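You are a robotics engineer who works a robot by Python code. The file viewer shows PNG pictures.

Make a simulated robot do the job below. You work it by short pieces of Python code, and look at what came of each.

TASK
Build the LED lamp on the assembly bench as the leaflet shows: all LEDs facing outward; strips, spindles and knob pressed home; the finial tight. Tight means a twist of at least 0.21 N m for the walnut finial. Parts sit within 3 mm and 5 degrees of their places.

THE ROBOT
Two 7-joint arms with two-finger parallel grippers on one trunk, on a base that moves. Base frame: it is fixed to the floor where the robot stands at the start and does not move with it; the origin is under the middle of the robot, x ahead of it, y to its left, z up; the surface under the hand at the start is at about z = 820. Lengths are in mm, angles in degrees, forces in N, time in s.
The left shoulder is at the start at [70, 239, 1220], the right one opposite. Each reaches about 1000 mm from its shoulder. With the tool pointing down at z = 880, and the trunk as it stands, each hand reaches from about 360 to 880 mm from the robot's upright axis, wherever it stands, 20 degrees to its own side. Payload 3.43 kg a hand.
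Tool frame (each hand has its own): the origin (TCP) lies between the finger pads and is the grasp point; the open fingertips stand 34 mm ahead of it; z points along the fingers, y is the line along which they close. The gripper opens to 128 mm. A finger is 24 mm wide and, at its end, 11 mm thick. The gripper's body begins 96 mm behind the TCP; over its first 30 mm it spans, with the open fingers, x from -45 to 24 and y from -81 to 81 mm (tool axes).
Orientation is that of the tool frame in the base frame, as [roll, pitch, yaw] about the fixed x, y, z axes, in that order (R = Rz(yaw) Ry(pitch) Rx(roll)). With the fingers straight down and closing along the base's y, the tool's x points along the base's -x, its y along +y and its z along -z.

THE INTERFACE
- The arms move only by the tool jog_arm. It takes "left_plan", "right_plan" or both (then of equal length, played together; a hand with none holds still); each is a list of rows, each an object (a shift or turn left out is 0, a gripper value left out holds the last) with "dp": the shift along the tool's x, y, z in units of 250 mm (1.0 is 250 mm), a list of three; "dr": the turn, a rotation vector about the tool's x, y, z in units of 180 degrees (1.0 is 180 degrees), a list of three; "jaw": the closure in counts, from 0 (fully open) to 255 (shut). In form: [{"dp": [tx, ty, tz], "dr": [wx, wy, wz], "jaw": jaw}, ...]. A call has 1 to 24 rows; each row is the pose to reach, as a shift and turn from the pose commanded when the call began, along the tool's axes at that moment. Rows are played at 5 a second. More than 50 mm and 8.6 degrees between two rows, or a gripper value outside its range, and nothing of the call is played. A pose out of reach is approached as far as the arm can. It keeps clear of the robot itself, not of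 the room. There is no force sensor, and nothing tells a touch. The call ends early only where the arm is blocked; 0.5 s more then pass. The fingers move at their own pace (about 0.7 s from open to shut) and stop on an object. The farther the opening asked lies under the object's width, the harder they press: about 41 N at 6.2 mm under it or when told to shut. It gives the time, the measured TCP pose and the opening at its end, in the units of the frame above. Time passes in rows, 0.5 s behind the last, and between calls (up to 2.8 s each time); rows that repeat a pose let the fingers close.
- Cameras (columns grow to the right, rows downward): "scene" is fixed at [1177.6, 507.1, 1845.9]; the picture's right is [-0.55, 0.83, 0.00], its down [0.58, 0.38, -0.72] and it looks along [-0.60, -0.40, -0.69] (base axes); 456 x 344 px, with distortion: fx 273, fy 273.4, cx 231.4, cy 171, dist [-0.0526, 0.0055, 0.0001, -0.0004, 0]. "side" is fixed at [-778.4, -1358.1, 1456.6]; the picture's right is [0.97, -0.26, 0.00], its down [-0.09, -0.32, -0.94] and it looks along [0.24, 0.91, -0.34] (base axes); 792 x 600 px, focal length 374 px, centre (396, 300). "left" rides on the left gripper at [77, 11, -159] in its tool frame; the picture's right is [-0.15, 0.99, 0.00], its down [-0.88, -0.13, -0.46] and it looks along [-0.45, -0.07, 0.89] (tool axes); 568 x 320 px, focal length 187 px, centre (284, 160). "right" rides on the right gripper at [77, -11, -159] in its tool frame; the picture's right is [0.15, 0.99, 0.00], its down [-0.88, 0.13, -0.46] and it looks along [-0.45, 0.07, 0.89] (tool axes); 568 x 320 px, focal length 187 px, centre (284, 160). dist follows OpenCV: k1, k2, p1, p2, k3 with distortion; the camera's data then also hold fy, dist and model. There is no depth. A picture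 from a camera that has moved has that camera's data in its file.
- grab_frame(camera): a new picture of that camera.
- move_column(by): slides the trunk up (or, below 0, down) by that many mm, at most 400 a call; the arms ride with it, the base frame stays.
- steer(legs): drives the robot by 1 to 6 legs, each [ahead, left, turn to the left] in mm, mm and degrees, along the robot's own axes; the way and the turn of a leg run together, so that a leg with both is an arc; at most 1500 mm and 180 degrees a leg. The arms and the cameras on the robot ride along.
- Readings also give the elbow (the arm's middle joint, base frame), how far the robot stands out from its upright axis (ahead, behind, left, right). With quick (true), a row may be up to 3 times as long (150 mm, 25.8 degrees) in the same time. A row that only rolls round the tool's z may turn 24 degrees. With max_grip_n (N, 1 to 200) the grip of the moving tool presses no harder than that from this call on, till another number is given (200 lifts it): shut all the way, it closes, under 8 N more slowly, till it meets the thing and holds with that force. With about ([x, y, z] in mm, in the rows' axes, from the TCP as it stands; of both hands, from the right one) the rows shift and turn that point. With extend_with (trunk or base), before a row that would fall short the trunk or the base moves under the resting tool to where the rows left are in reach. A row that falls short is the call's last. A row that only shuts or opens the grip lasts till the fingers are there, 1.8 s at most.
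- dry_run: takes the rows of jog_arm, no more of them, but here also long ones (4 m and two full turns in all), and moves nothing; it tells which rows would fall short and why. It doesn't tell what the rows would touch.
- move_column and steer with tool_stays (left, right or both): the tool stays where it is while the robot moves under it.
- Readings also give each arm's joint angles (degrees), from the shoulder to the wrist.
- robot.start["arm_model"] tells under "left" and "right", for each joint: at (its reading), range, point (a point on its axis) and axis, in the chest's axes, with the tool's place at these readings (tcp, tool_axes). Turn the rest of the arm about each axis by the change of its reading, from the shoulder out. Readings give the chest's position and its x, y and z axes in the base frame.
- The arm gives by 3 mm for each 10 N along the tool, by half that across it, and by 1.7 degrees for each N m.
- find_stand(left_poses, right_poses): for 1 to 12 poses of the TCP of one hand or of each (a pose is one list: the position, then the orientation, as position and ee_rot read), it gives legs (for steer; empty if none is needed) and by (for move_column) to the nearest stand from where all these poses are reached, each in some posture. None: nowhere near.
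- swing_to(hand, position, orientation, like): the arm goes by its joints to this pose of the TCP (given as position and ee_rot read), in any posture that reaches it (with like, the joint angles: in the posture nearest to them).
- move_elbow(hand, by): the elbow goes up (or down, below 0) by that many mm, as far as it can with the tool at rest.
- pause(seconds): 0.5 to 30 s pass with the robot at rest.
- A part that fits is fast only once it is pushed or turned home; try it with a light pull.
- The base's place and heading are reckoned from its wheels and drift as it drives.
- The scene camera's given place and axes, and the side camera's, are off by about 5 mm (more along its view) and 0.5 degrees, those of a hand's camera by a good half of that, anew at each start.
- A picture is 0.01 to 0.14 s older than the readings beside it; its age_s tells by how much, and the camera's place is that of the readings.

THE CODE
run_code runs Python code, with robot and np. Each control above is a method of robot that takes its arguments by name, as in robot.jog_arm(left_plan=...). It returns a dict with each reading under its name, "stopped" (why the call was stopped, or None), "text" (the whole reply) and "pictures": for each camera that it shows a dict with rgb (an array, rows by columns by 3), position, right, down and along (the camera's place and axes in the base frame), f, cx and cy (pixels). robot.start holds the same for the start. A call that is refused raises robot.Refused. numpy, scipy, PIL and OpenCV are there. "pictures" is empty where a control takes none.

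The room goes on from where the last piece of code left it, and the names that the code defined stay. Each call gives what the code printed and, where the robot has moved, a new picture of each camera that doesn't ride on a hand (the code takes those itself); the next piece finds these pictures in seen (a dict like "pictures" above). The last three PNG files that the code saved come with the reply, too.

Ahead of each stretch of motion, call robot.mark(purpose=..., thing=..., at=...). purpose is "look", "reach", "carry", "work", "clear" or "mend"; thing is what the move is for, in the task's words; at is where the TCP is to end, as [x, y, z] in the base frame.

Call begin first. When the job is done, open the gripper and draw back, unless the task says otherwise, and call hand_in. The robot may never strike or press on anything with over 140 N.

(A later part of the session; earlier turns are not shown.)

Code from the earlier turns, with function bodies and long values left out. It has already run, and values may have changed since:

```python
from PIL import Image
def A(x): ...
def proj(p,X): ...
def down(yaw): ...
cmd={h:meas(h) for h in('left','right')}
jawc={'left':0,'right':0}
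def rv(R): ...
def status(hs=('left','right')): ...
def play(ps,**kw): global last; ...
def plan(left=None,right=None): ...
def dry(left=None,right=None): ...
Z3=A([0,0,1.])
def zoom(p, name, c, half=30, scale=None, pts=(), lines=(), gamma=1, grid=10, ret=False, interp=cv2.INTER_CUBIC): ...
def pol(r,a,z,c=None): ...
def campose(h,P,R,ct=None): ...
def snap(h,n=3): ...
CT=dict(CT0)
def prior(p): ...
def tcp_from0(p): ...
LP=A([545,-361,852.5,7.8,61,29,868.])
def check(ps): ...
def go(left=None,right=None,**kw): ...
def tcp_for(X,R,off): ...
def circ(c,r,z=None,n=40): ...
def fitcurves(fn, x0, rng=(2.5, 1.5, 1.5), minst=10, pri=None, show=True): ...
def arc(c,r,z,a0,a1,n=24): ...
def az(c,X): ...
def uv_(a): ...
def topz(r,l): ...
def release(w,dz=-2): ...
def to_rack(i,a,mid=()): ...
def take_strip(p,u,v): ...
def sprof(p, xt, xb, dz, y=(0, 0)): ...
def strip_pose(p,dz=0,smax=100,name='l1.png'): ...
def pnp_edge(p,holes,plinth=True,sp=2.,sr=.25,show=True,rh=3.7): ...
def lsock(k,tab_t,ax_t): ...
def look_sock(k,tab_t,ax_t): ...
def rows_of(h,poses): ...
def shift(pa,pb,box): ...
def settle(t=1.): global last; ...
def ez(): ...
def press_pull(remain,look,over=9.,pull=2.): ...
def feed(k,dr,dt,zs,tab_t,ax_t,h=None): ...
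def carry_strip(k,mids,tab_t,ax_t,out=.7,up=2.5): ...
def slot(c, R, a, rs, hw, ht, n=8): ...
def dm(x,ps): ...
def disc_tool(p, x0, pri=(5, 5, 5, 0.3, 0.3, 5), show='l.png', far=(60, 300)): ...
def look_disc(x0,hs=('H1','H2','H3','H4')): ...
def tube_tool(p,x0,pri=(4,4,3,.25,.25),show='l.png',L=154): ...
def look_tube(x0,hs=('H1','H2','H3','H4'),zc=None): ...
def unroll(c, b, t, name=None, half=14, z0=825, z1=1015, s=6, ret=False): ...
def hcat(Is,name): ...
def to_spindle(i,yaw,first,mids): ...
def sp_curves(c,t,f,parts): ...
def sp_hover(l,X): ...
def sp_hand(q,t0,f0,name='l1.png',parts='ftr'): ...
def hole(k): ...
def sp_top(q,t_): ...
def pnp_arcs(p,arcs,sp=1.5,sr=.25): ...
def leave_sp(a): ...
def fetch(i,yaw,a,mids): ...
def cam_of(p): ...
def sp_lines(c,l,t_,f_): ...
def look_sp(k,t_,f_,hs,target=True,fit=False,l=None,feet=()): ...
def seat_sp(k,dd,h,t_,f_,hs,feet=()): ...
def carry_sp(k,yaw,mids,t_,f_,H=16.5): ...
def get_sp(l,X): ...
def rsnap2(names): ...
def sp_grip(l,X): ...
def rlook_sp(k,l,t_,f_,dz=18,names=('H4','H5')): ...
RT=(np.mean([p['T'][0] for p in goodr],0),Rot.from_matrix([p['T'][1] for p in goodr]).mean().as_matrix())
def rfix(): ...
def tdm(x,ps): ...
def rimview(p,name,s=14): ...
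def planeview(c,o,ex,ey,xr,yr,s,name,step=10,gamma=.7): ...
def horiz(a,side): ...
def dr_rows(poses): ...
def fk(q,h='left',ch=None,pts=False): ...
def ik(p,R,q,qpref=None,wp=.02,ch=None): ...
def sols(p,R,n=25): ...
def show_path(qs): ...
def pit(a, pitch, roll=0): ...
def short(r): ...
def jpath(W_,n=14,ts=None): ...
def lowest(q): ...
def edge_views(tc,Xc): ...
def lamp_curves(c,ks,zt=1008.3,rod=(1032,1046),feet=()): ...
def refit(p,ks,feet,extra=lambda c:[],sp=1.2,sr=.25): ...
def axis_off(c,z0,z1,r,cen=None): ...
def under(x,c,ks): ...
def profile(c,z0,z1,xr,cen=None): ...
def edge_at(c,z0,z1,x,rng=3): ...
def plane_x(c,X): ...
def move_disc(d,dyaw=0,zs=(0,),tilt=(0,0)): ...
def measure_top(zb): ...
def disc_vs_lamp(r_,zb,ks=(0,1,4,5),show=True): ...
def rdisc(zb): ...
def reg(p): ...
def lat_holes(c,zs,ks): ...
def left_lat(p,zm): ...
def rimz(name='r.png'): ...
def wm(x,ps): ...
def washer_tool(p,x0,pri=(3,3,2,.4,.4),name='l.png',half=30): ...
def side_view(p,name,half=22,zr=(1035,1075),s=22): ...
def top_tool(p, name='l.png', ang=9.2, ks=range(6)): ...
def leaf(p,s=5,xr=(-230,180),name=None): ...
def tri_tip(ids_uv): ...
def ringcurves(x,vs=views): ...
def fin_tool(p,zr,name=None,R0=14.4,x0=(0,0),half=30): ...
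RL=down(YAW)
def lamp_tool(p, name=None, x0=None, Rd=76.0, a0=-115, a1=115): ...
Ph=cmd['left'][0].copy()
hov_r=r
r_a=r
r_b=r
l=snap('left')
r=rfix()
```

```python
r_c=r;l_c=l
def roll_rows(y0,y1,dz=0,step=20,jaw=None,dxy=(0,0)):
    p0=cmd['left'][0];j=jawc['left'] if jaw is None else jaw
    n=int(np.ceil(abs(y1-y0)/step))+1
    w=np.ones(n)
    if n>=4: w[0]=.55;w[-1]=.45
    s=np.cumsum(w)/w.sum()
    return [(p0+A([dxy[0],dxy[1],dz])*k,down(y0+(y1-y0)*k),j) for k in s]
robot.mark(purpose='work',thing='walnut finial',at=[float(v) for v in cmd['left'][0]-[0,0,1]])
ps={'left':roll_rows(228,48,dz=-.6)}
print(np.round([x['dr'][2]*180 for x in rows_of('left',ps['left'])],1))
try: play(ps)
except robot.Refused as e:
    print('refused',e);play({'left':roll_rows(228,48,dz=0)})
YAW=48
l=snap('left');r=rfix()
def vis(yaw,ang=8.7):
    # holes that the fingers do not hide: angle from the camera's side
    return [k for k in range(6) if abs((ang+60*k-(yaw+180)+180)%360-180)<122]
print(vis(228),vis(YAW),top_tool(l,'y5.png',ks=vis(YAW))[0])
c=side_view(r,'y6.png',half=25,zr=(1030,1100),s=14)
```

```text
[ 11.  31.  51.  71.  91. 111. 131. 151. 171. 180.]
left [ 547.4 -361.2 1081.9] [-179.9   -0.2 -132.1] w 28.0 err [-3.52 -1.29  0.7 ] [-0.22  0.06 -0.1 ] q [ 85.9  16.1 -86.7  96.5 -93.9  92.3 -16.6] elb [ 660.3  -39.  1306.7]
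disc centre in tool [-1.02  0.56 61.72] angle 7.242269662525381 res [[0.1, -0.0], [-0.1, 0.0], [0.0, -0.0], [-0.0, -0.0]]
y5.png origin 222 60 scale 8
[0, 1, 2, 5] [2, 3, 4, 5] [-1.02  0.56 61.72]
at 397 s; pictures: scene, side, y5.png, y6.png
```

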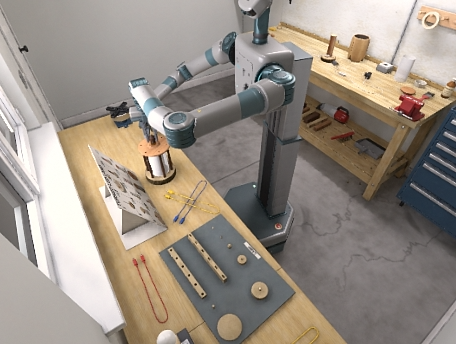

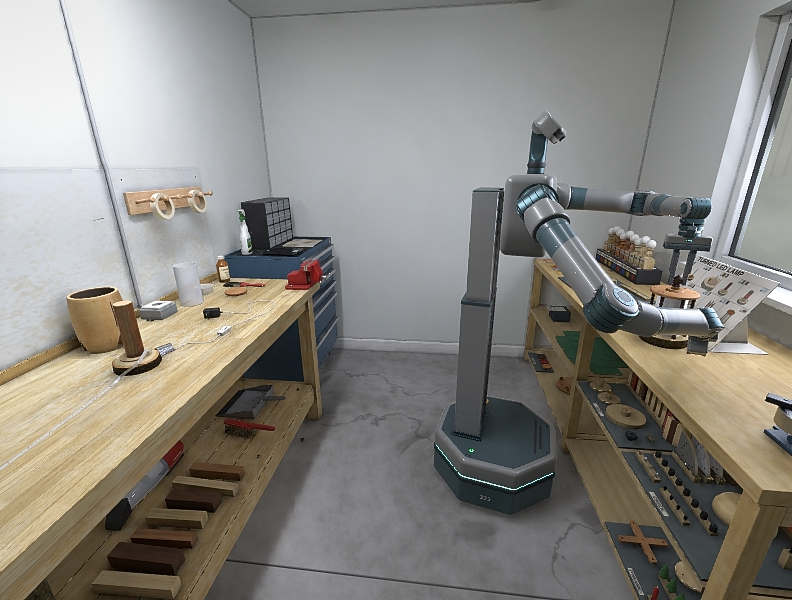

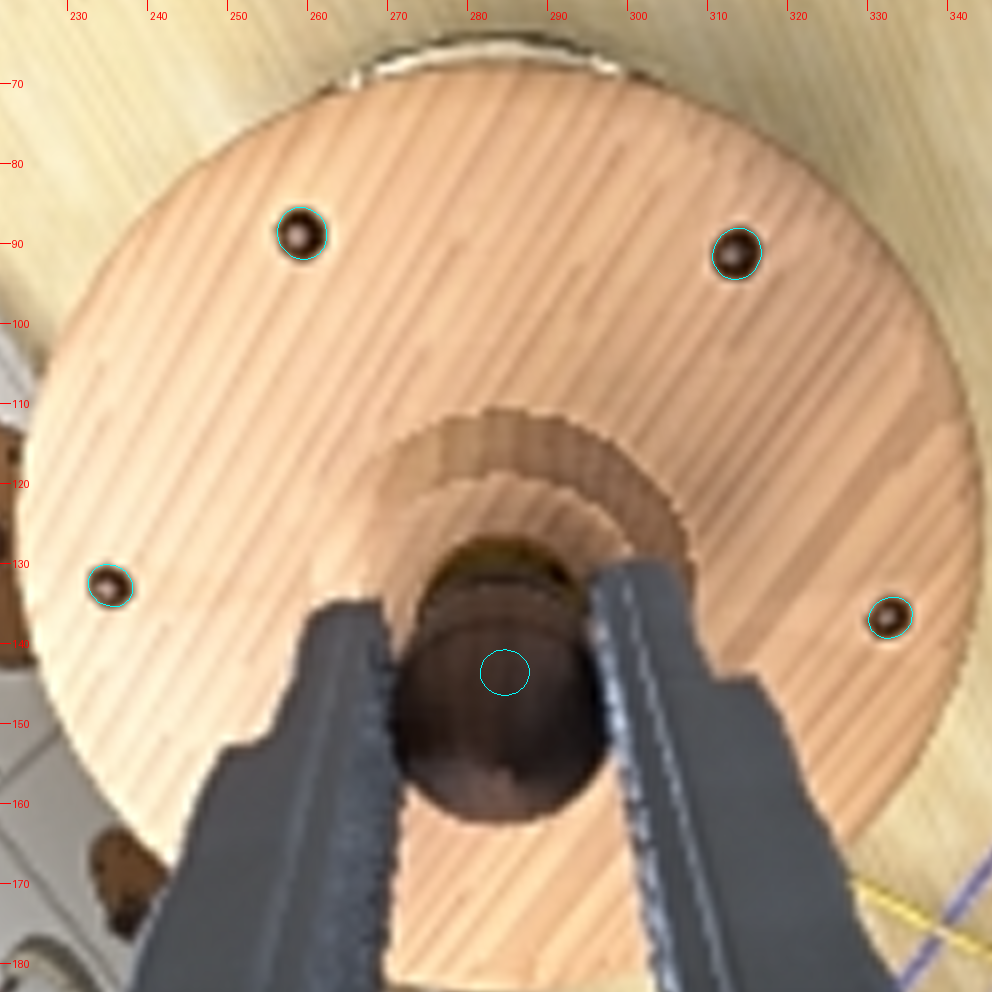

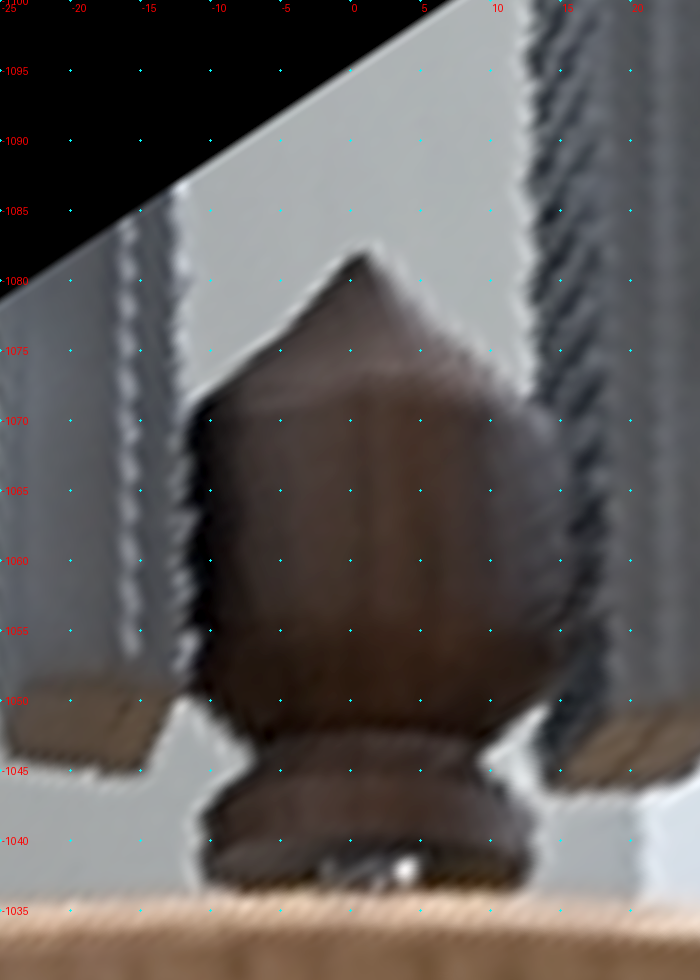

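```python
Image.fromarray(np.vstack([r_c['rgb'],r['rgb']])).resize((1136,1280),Image.BICUBIC).save('y7.png')
def tipz(p):
    # height of the finial's cone from its two flanks in the rectified right view
    c=reg(p)[0];a=az(c,LP[:3]);ex=uv_(a+90)
    def fn(x):
        o=A([LP[0],LP[1],0])+ex*x[0]
        return [(c,A([o+ex*s*t*0.9+Z3*(x[1]-t) for t in np.linspace(1.5,5,10)])) for s in(1,-1)]
    return fn,c
for q in (hov_r,r_a,r_b,r_c,r): print(reg(q)[1:])
```

```text
(array([0.14, 0.06, 1.  ]), array([-0.24, -0.35,  0.91]))
(array([-0.13,  0.12,  1.  ]), array([-0.37, -0.24,  0.92]))
(array([0.1 , 0.04, 1.  ]), array([-0.31, -0.32,  0.91]))
(array([ 0.43, -0.31,  0.99]), array([-0.35, -0.71,  0.91]))
(array([ 2.57, -3.04,  0.97]), array([ 1.01, -2.5 ,  0.81]))
at 397 s; pictures: y7.png
```

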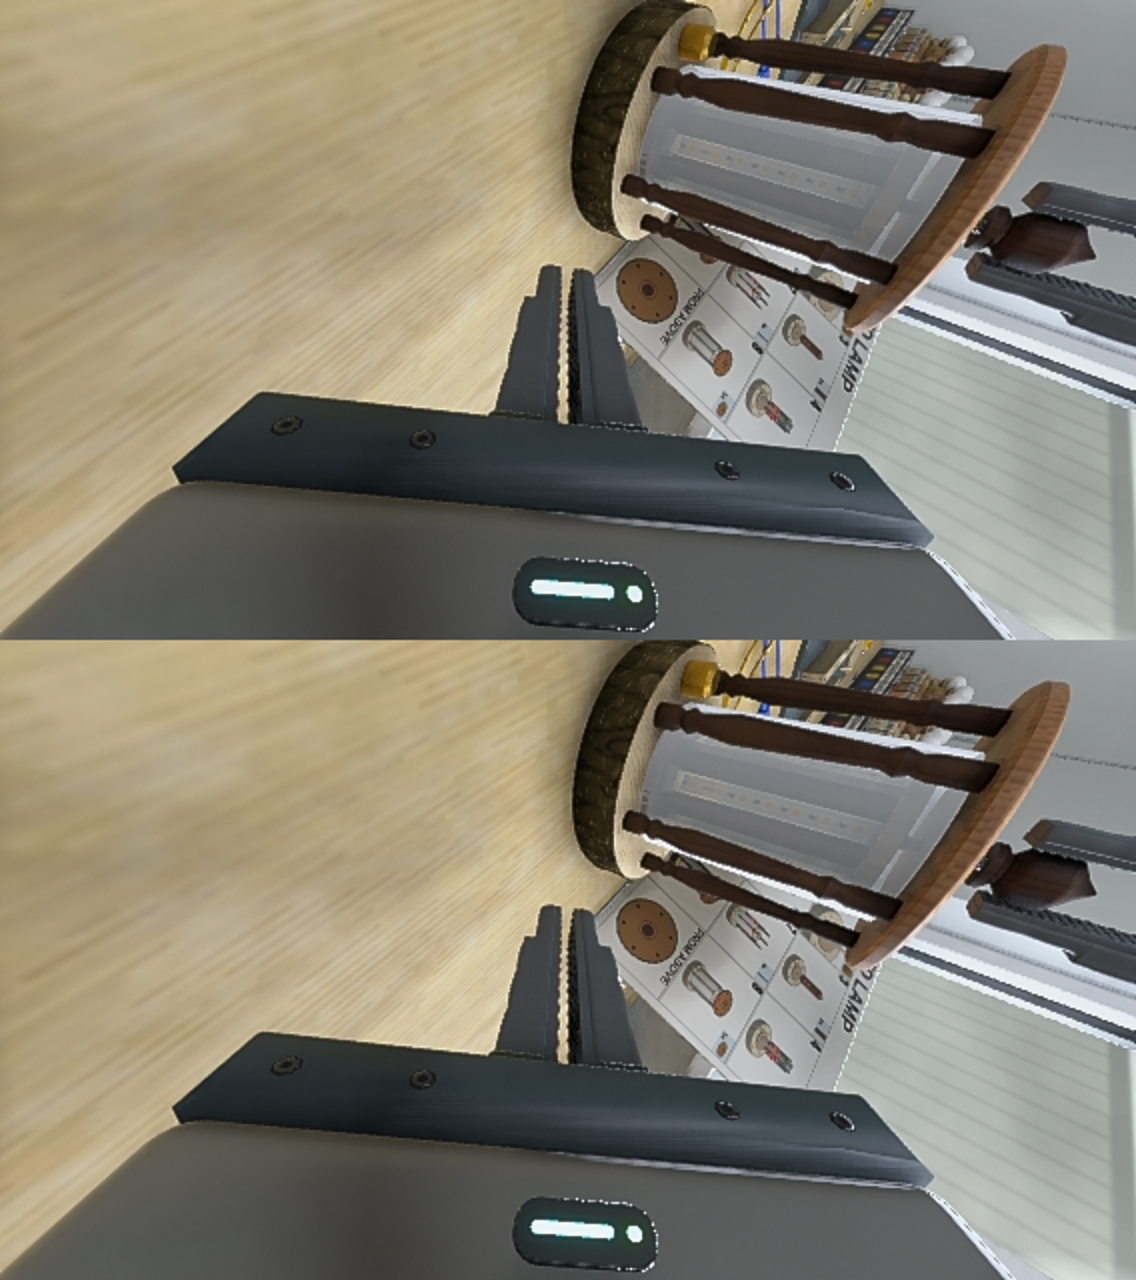

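```python
def regbg(p,ref=None):
    ref=hov_r if ref is None else ref
    s1=shift(ref,p,(305,135,345,180));s2=shift(ref,p,(350,165,420,215));s=(s1[:2]+s2[:2])/2
    c=reg(ref)[0];c=dict(c,rgb=p['rgb']);c['cx']=c['cx']+s[0];c['cy']=c['cy']+s[1];return c,s1,s2
ims=[]
for q in (r_b,r_c,r):
    c,s1,s2=regbg(q);print(s1,s2,'base',shift(hov_r,q,(284,60,312,115)),'disc',shift(hov_r,q,(490,20,535,90)),'fin',shift(r_c,q,(532,108,552,134)))
    a=az(c,LP[:3]);ims.append(planeview(c,[LP[0],LP[1],0],uv_(a+90),-Z3,(-22,22),(-1092,-1025),13,None,step=5,gamma=.8))
W=Image.new('RGB',(ims[0].width*3,ims[0].height))
for k,I in enumerate(ims): W.paste(I,(k*I.width,0))
W.save('y8.png')
for q,ks in ((l_c,vis(228)),(l,vis(48))):
    c0,up,ang=top_tool(q,None,ks=ks);P,R=prior(q);print(P,P+R@c0,q['read'][0],q['cmd'][0],tcp_from0(q)[0])
```

```text
[-0.03  0.01  1.  ] [-0.04  0.01  1.  ] base [-0.05  0.    1.  ] disc [-0.02 -0.02  1.  ] fin [3.74 1.73 0.97]
[ 0.06 -0.14  0.99] [ 0.03 -0.16  0.99] base [ 0.17 -0.2   0.99] disc [ 0.06 -0.34  1.  ] fin [0. 0. 1.]
[ 0.07 -0.05  1.  ] [ 0.05 -0.05  1.  ] base [ 0.85 -1.23  0.99] disc [ 1.37 -1.63  0.98] fin [ 0.31 -1.61  0.98]
disc centre in tool [-1.33 -0.57 62.74] angle 8.662326609884 res [[0.1, 0.0], [-0.0, -0.0], [-0.0, 0.0], [-0.0, -0.1]]
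[ 550.12 -361.17 1082.6 ] [ 548.73 -361.74 1019.87] [ 549.3 -361.7 1082.1] [ 550.92 -359.91 1081.8 ] [ 550.14 -361.92 1083.9 ]
disc centre in tool [-1.02  0.56 61.72] angle 7.242269662525381 res [[0.1, -0.0], [-0.1, 0.0], [0.0, -0.0], [-0.0, -0.0]]
[ 548.92 -361.09 1082.11] [ 549.15 -360.08 1020.39] [ 547.4 -361.2 1081.9] [ 550.92 -359.91 1081.2 ] [ 548.44 -362.16 1083.24]
at 397 s; pictures: y8.png
```

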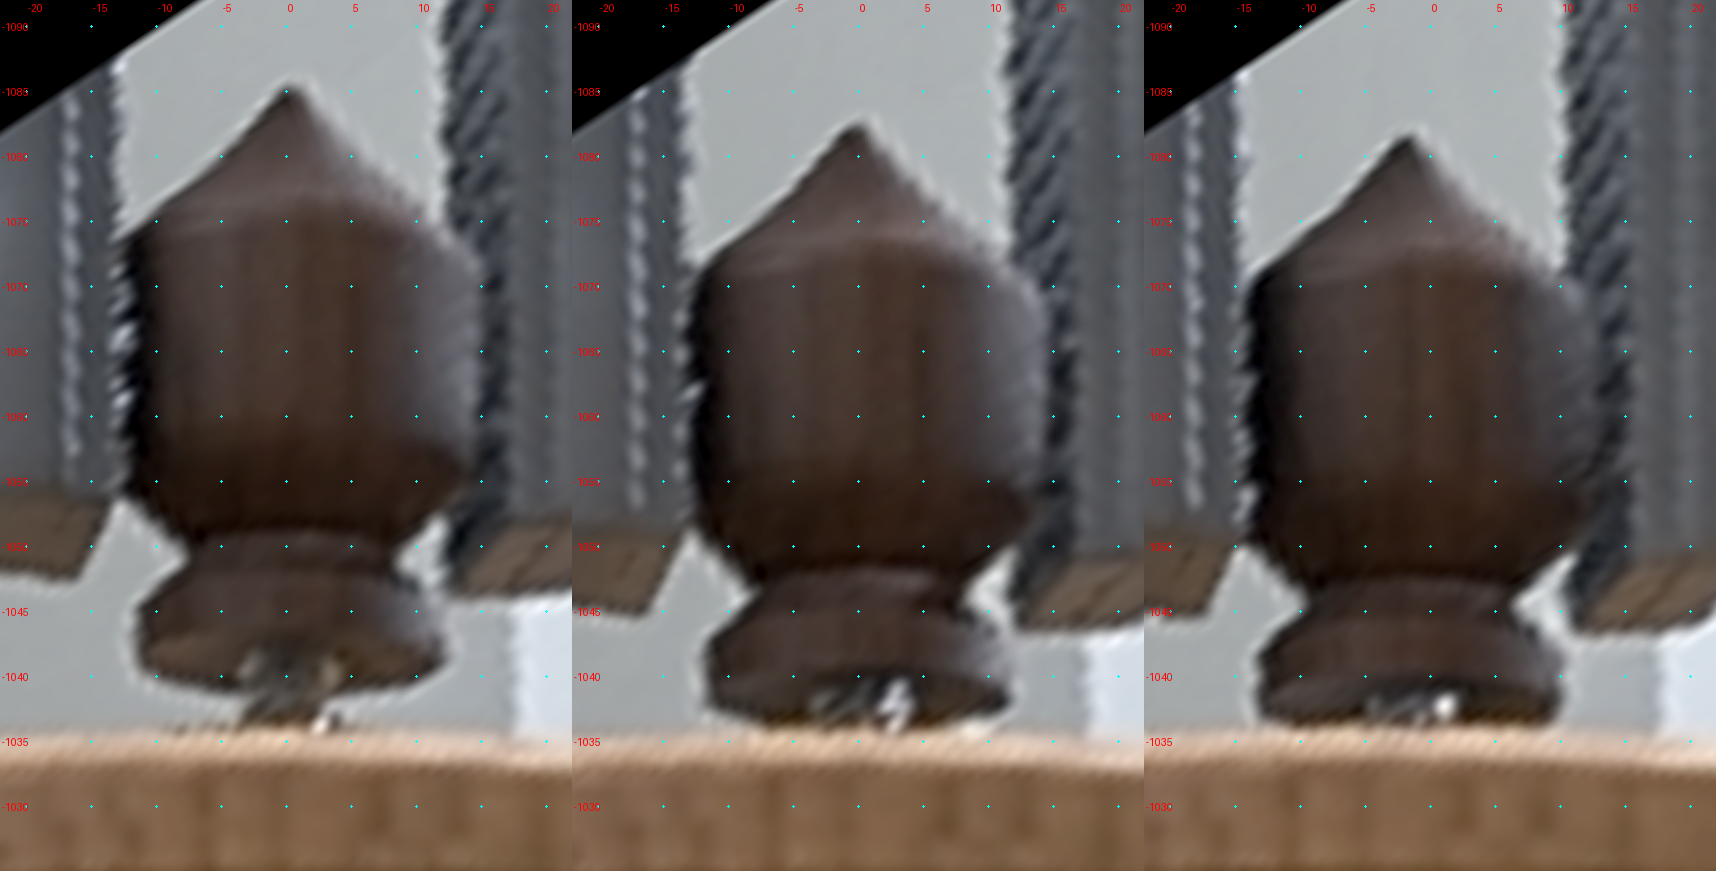

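```python
print(RT[0],RT[0]-cmd['right'][0],np.degrees(rv(RT[1]@cmd['right'][1].T)))
LN=A([548.3,-360.4]);AZ=217.3
zt=uv_(AZ-180)*np.cos(np.radians(38))-Z3*np.sin(np.radians(38));xt=uv_(AZ-90);RS=np.stack([xt,np.cross(zt,xt),zt],1);print(RS.round(2))
tipoff=A([0,-11,34.]);bias=RT[0]-cmd['right'][0]
def rtcp(r_,z): return tcp_for(pol(r_,AZ,z,LN),RS,tipoff)-bias
wr=[dict(p=rtcp(100,872),R=RS,w=0,v=36,b=25),dict(p=rtcp(68,863),R=RS,v=18,b=5),dict(p=rtcp(68,857),R=RS,v=8)]
ps=plan(right=wr)
for p,R,j in ps['right']:
    X=p+R@tipoff;U=p+R@[0,11,34];print(X.round(),'r',np.linalg.norm(X[:2]-LN).round(),'upper r',np.linalg.norm(U[:2]-LN).round(),'to H4',np.linalg.norm((U-R[:,0]*12)[:2]-pol(60.8,247.3,0,LN)[:2]).round())
dry(right=wr)
cs=campose('right',rtcp(68,853),RS,CT);print(cs['position'],proj(cs,A([[LN[0],LN[1],z] for z in (853,1021,1050,1080)])))
```

```text
[ 472.4  -524.35  895.3 ] [-2.2  -0.25  0.3 ] [ 0.14 -0.01 -0.1 ]
[[-0.61  0.49  0.63]
 [ 0.8   0.37  0.48]
 [ 0.    0.79 -0.62]]
[ 488. -492.  867.] r 145.0 upper r 133.0 to H4 78.0
[ 479. -457.  869.] r 119.0 upper r 106.0 to H4 50.0
[ 475. -425.  870.] r 97.0 upper r 84.0 to H4 33.0
[ 487. -409.  866.] r 79.0 upper r 65.0 to H4 21.0
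[ 496. -401.  860.] r 66.0 upper r 53.0 to H4 17.0
[ 496. -401.  857.] r 66.0 upper r 53.0 to H4 17.0
6 rows; every row is in reach
[ 331.28 -430.03  970.6 ] [[303.98 130.74]
 [459.06 186.99]
 [502.5  202.75]
 [556.71 222.41]]
at 397 s; pictures: scene, side
```

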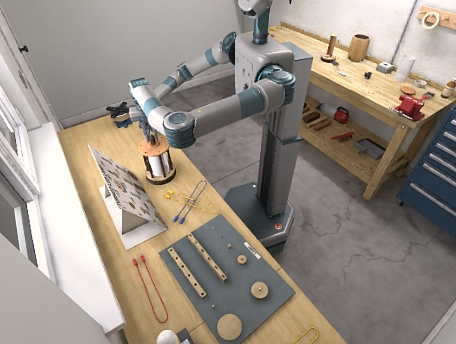

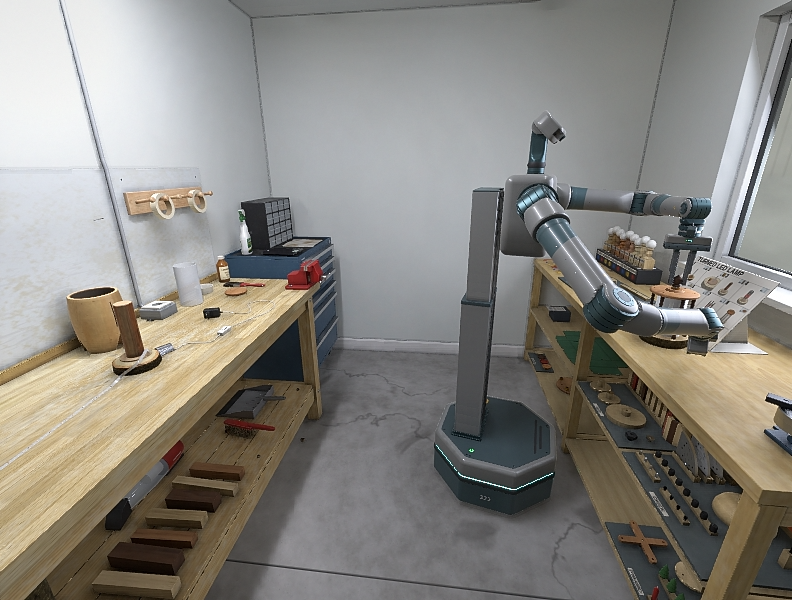

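```python
wr=[dict(p=rtcp(104,872),R=RS,w=0,v=36,b=22),dict(p=rtcp(70,863),R=RS,v=16,b=5),dict(p=rtcp(70,857),R=RS,v=8)]
robot.mark(purpose='reach',thing='lamp base (to steady it)',at=[float(v) for v in rtcp(70,853)])
go(right=wr);status(['left'])
r=snap('right');l=snap('left')
Image.fromarray(r['rgb']).resize((1136,640),Image.BICUBIC).save('z1.png')
zoom(r,'z2.png',(290,128),45,gamma=.7)
Image.fromarray(l['rgb']).resize((1136,640),Image.BICUBIC).save('z3.png')
print(top_tool(l,None,ks=vis(48))[0])
```

```text
right [ 478.3 -415.4  887.9] [127.9  -0.1 127.1] w 0.1 err [-0.59 -0.7   1.6 ] [ 0.14 -0.02 -0.2 ] q [  39.3   44.6  -67.3  104.9 -103.3   35.4 -120.6] elb [   8.  -614.2 1090.3]
left [ 547.5 -361.2 1081.9] [ 180.     0.  -132.2] w 28.0 err [-3.42 -1.29  0.7 ] [ 0.   0.  -0.2] q [ 85.9  16.1 -86.7  96.4 -93.8  92.3 -16.8] elb [ 660.3  -39.  1306.7]
z2.png origin 245 83 scale 11
disc centre in tool [-0.95  0.54 61.52] angle 7.528107819499992 res [[0.0, 0.1], [-0.1, -0.0], [0.0, -0.0], [0.0, 0.0]]
[-0.95  0.54 61.52]
at 400 s; pictures: scene, side, z1.png, z2.png, z3.png
```

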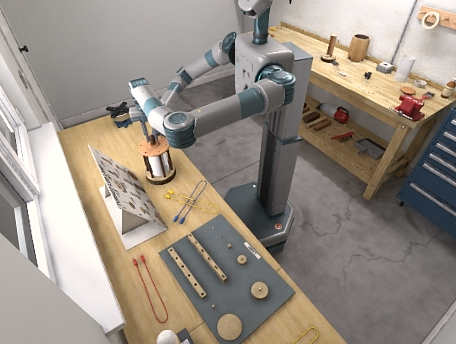

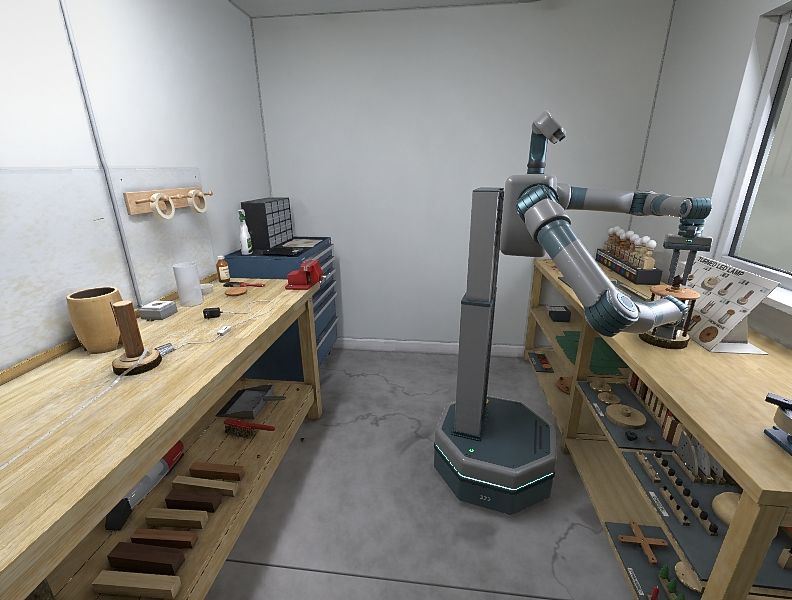

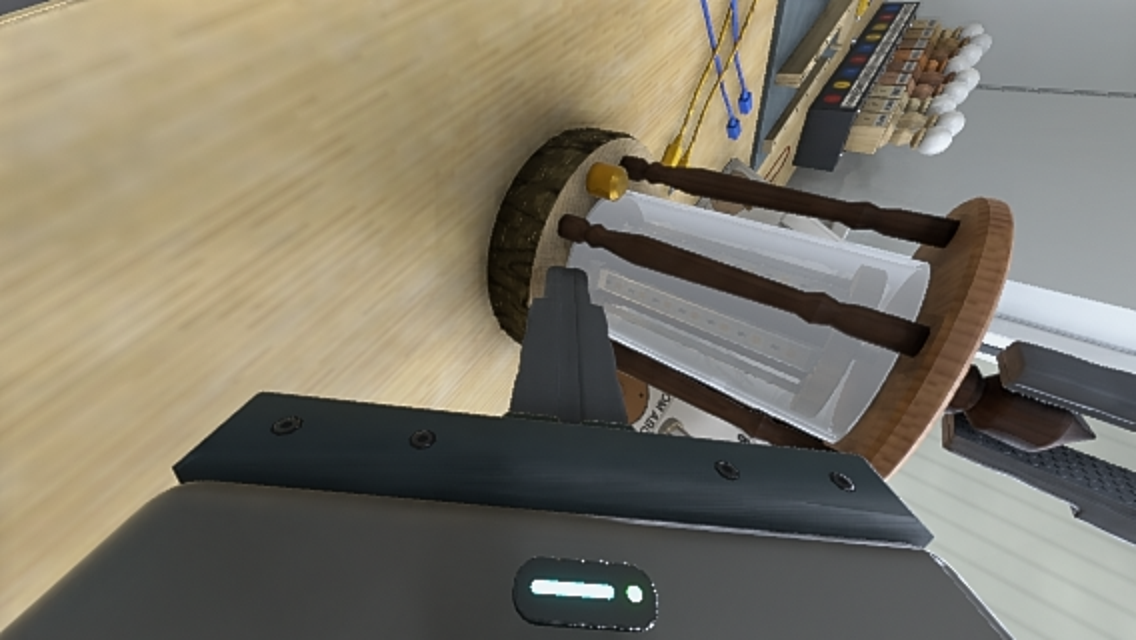

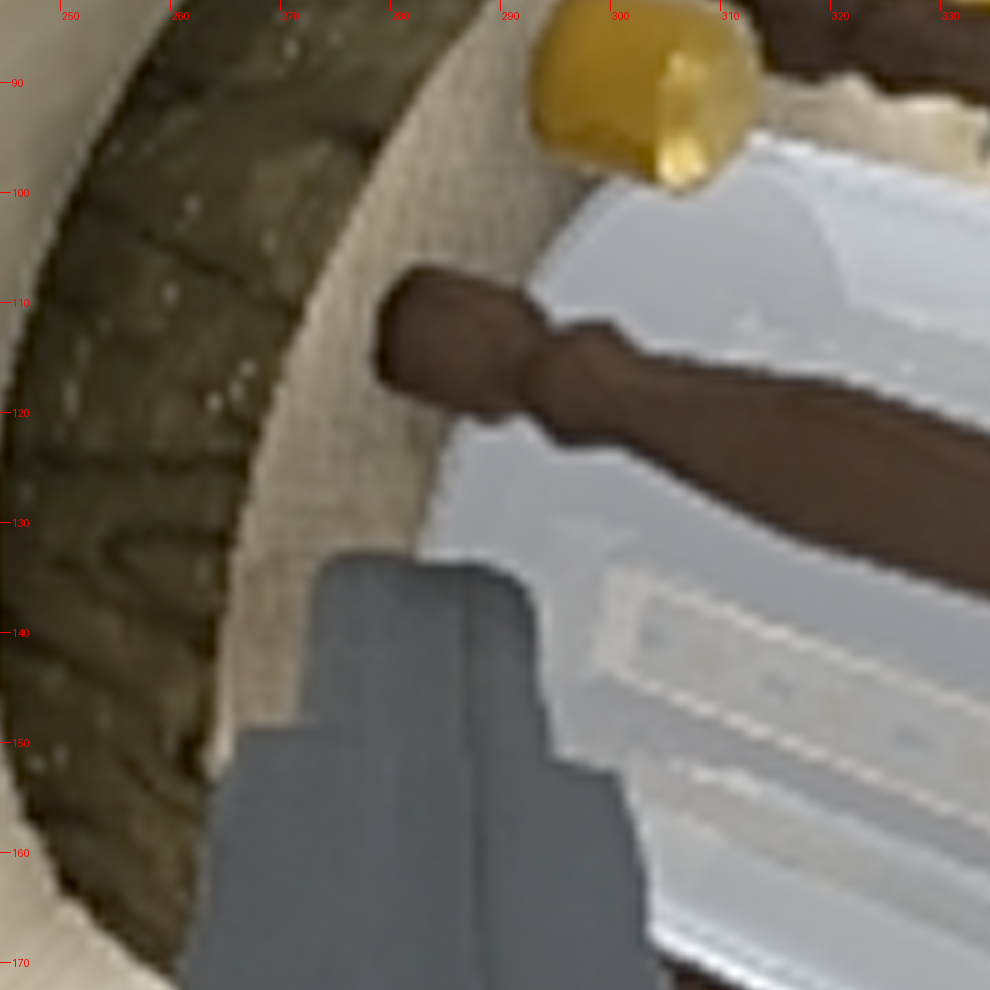

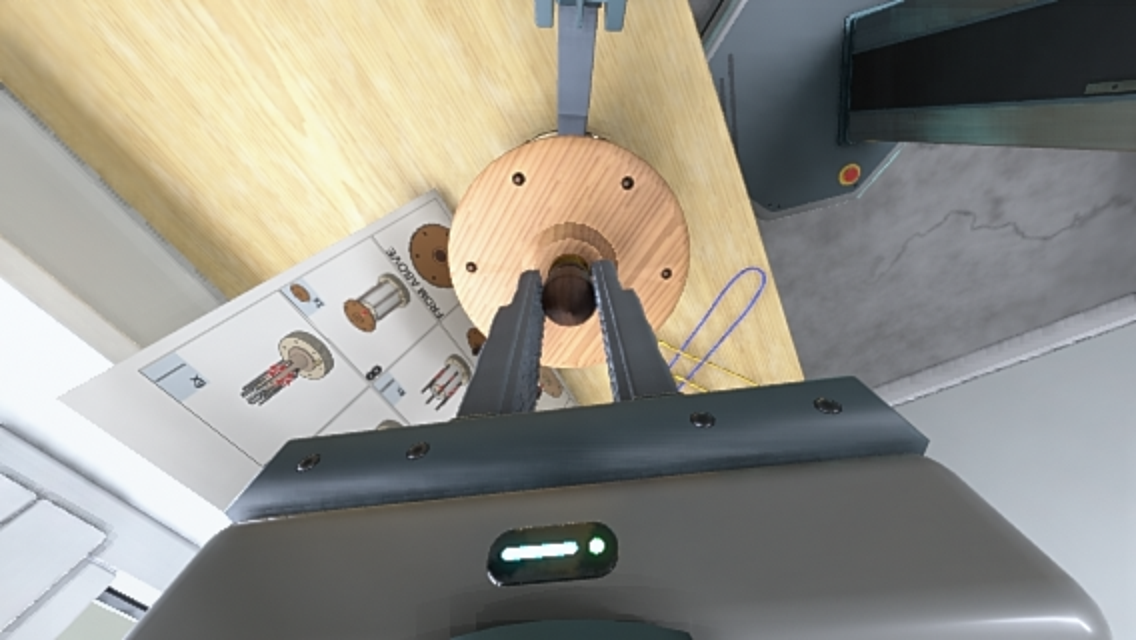

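```python
def base_fit(p,name=None,x0=None):
    c=cam_of(p);a=az(c,LP[:3])
    fn=lambda x:[(c,arc(x,x[3],x[2],a-75,a+12,30)),(c,arc(x,x[3],x[2]-31,a-50,a+20,24)),(c,arc(x,47,x[2],a-15,a+8,8))]
    x=fitcurves(fn,[LN[0],LN[1],853.3,78] if x0 is None else x0,rng=(3,2,1.2),pri=(3,3,3,.3))
    if name: zoom(c,name,(290,120),62,lines=[q[1] for q in fn(x)],gamma=.7,pts=[prior(p)[0]+prior(p)[1]@A([sx,sy,34]) for sx in (12,) for sy in (-11,11)])
    return x,c
x,c=base_fit(r,'z4.png');P,R=prior(r);X=P+R@tipoff;print('tip',X,'gap',X[2]-x[2],'r',np.linalg.norm(X[:2]-x[:2]),az(dict(position=X),x[:3]))
```

```text
fit [ 540.12 -365.73  861.37   75.93] [(30, 0.13, 0.27), (24, -0.25, 0.29), (5, 0.06, 0.24)]
z4.png origin 228 58 scale 8
tip [ 494.22 -403.03  858.02] gap -3.349569709520779 r 59.14560796050365 -140.90043131396934
at 400 s; pictures: z4.png
```

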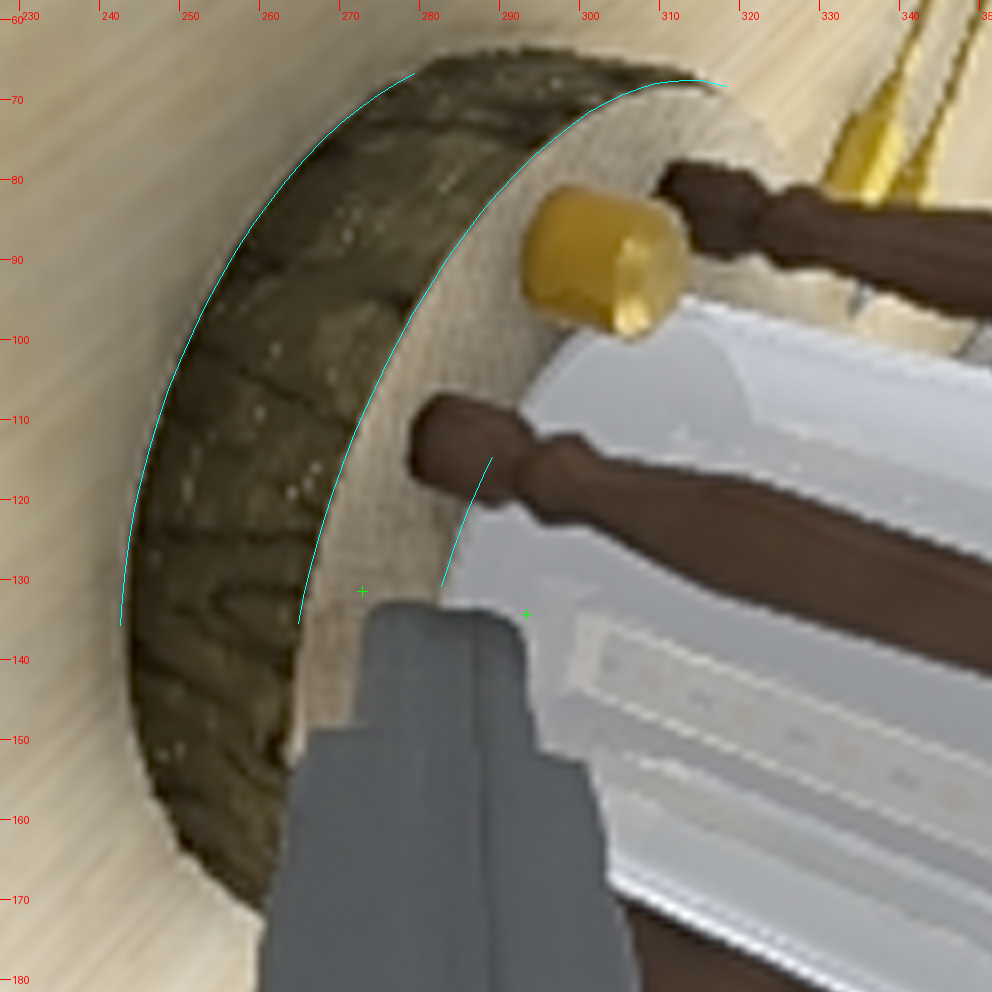

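```python
c=cam_of(r);L=[]
for k in (2,3):
    X=pol(60.8,7.4+60*k,853.3,LN);L+=[circ(X,6.2),circ(X,6.2,1013)]
L+=[circ([*LN,853.3],76),circ([*LN,853.3],47),circ([*LN,1021.5],76),circ([*LN,1013],76),circ([*LN,822],78)]
zoom(c,'z5.png',(385,150),(150,100),lines=L,gamma=.7,scale=5)
```

```text
z5.png origin 235 50 scale 5
at 400 s; pictures: z5.png
```

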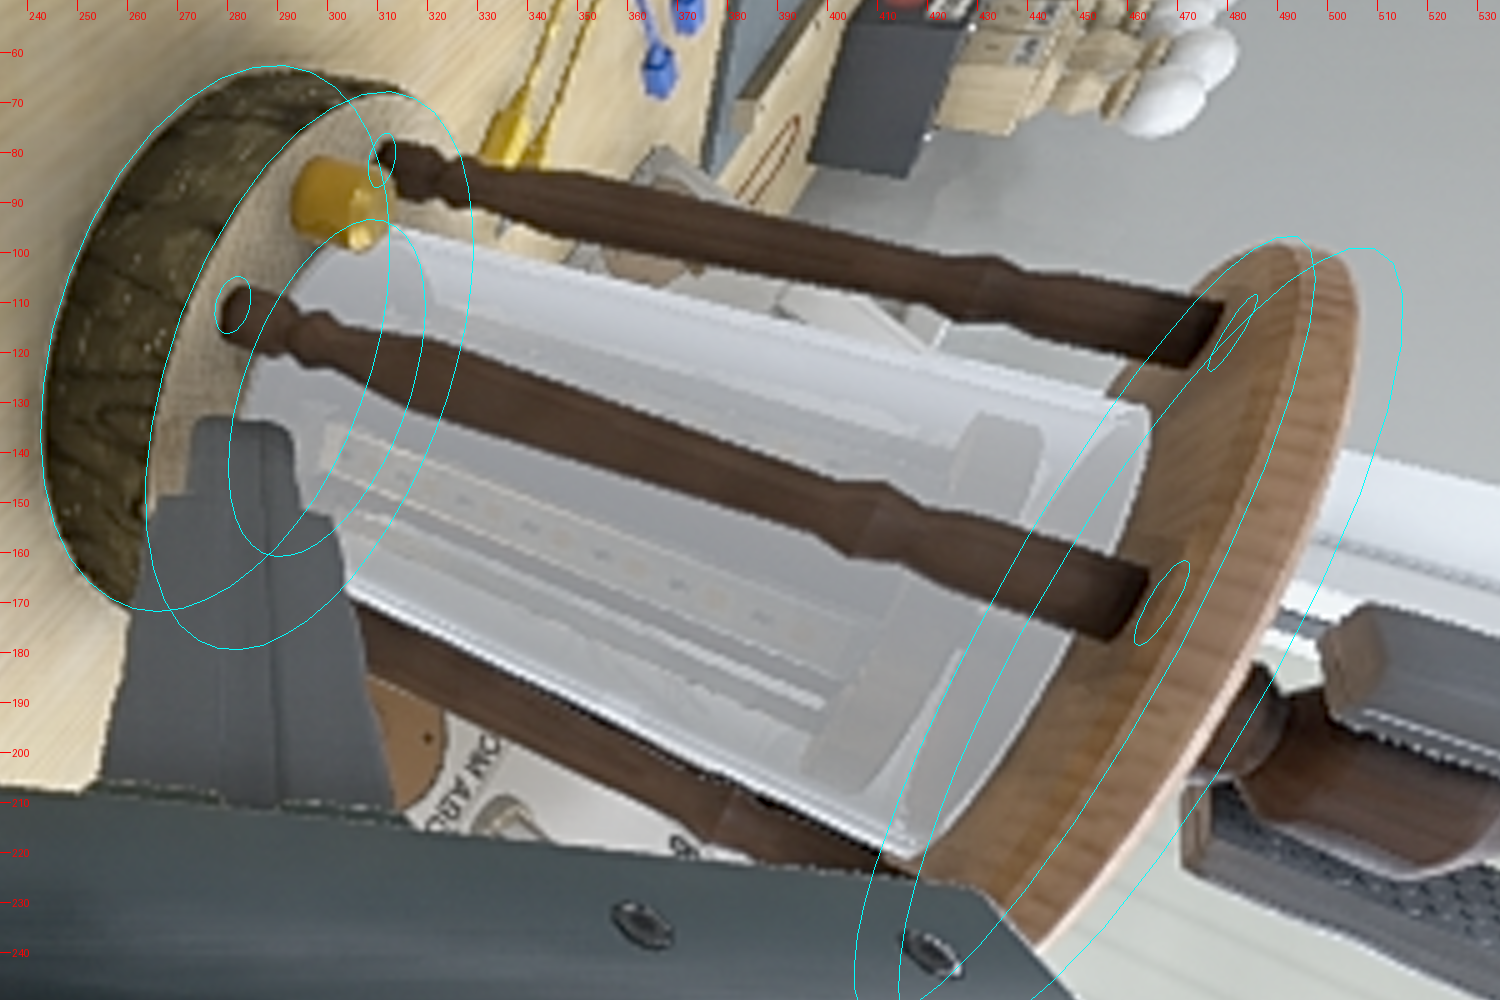

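```python
r_h=r
robot.mark(purpose='work',thing='lamp base (hold it steady)',at=[float(v) for v in rtcp(70,853)])
go(right=[dict(p=cmd['right'][0]+[0,0,-9.],R=RS,v=4)])
r=snap('right');l=snap('left')
c=cam_of(r_h);X=pol(60.8,187.4,858,LN);dv=(proj(c,X+Z3)-proj(c,X))[0];print('px per mm',dv)
for b in ((272,102,304,126),(246,90,272,130),(288,76,316,102)):
    s=shift(r_h,r,b);print(s,s[:2]@dv/(dv@dv))
print(top_tool(l,None,ks=vis(48))[0])
zoom(r,'z6.png',(290,128),45,gamma=.7)
```

```text
right [ 478.8 -414.7  882.8] [127.5   0.  127.2] w 0.1 err [-0.09 -0.    5.5 ] [ 0.3 -0.4 -0.1] q [  38.8   44.4  -67.3  104.1 -102.4   34.6 -122.2] elb [   6.3 -610.8 1085.6]
px per mm [0.73 0.24]
[2.44 1.4  0.98] 3.574693907878378
[2.16 1.32 0.96] 3.1965087351177335
[2.63 0.85 0.97] 3.5913786059784547
disc centre in tool [-0.99  0.56 61.62] angle 7.599186903472348 res [[0.0, 0.0], [-0.1, -0.0], [0.0, -0.0], [0.0, 0.0]]
[-0.99  0.56 61.62]
z6.png origin 245 83 scale 11
at 401 s; pictures: scene, side, z6.png
```

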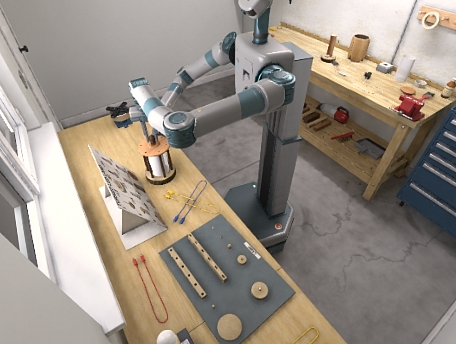

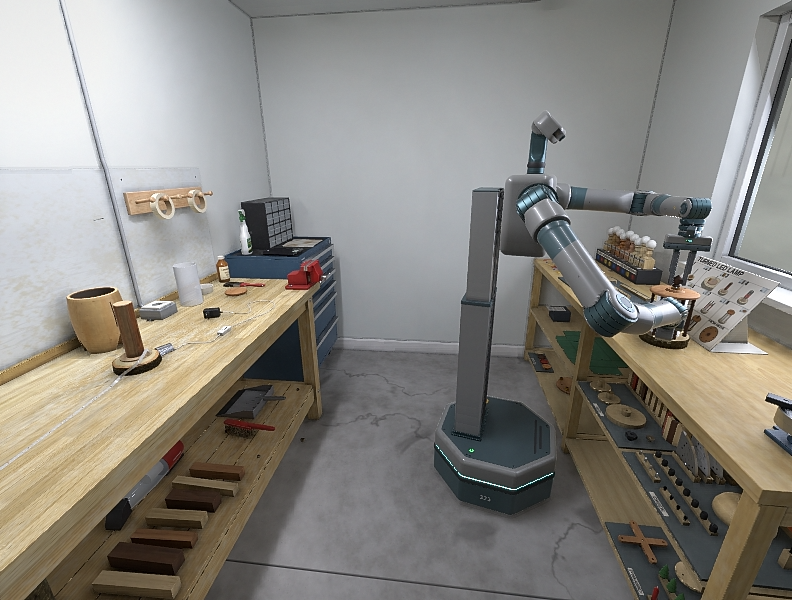

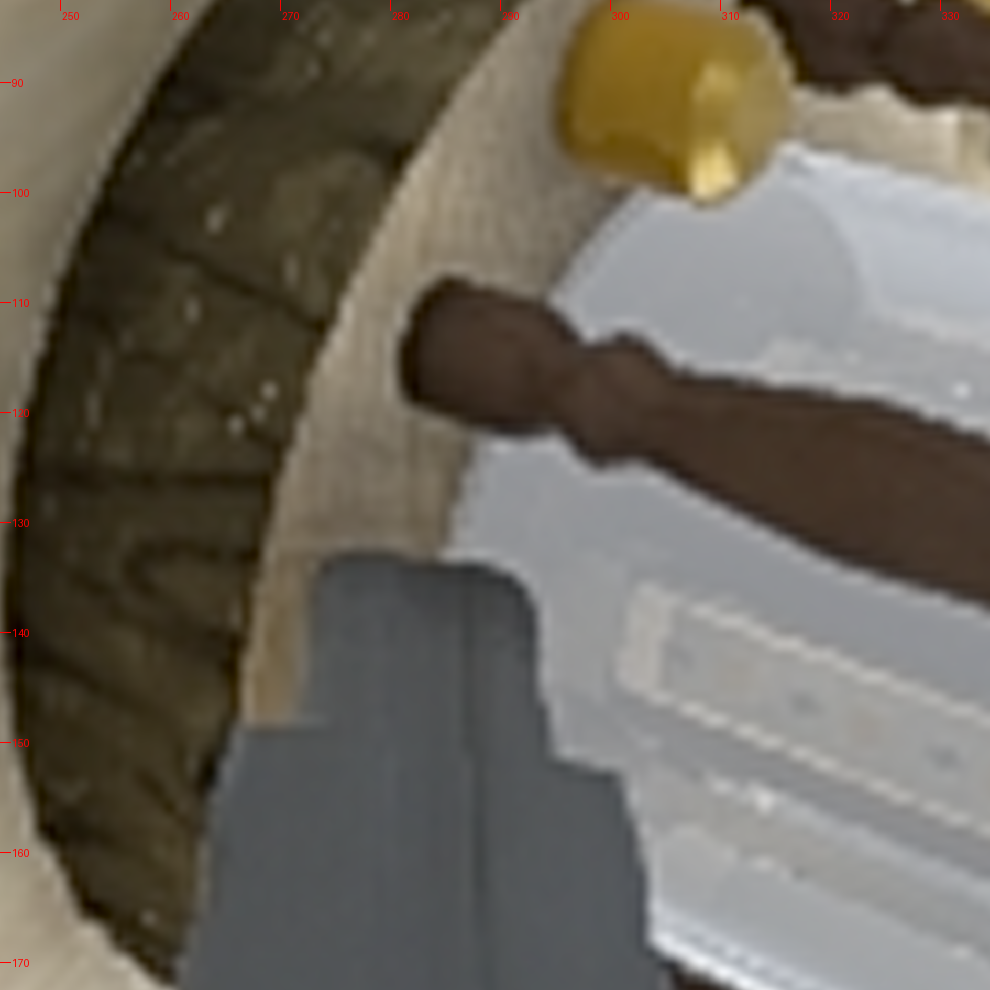

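```python
r_0=r;l_0=l
robot.mark(purpose='work',thing='walnut finial',at=[float(v) for v in cmd['left'][0]-[0,0,.6]])
ps={'left':roll_rows(48,-100,dz=-.5)};check(ps);play(ps);YAW=-100
status(['right'])
l=snap('left');r=snap('right')
print(top_tool(l,None,ks=vis(YAW))[0])
def rview(p,name=None,ref=None):
    c=cam_of(r_0);c=dict(c,rgb=p['rgb']);a=az(c,[*LN,0])
    return planeview(c,[LN[0],LN[1],0],uv_(a+90),-Z3,(-24,24),(-1090,-1035),12,name,step=5,gamma=.7)
def pair(ps_,name):
    ims=[rview(q) for q in ps_];W=Image.new('RGB',(ims[0].width*len(ims),ims[0].height))
    for k,I in enumerate(ims): W.paste(I,(k*I.width,0))
    W.save(name)
def moved(p,ref=None):
    ref=r_0 if ref is None else ref
    print('base',shift(ref,p,(246,90,300,128)),'disc',shift(ref,p,(455,98,510,140)),'bg',shift(ref,p,(400,5,495,75)))
moved(r);pair([r_0,r],'z7.png')
zoom(l,'z8.png',(284,142),26,gamma=.6)
```

```text
left [ 549.4 -360.  1080.6] [180.   -0.4  80.2] w 28.0 err [-1.52 -0.09 -0.1 ] [ 0.39 -0.07  0.2 ] q [  87.5   15.9  -89.1   95.9  -92.4   90.7 -164.6] elb [ 663.7  -43.1 1315.6]
right [ 478.8 -414.7  882.8] [127.5   0.  127.2] w 0.1 err [-0.09 -0.    5.5 ] [ 0.3 -0.4 -0.1] q [  38.8   44.5  -67.3  104.  -102.    34.5 -122.6] elb [   6.3 -610.8 1085.6]
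disc centre in tool [-1.1  -0.83 61.12] angle 7.255901648692999 res [[-0.0, -0.0], [0.0, -0.0], [0.0, -0.0], [-0.0, 0.0]]
[-1.1  -0.83 61.12]
base [-0.03 -0.02  1.  ] disc [-0.44 -0.11  1.  ] bg [-0.88  0.05  0.98]
z8.png origin 258 116 scale 19
at 403 s; pictures: scene, side, z7.png, z8.png
```

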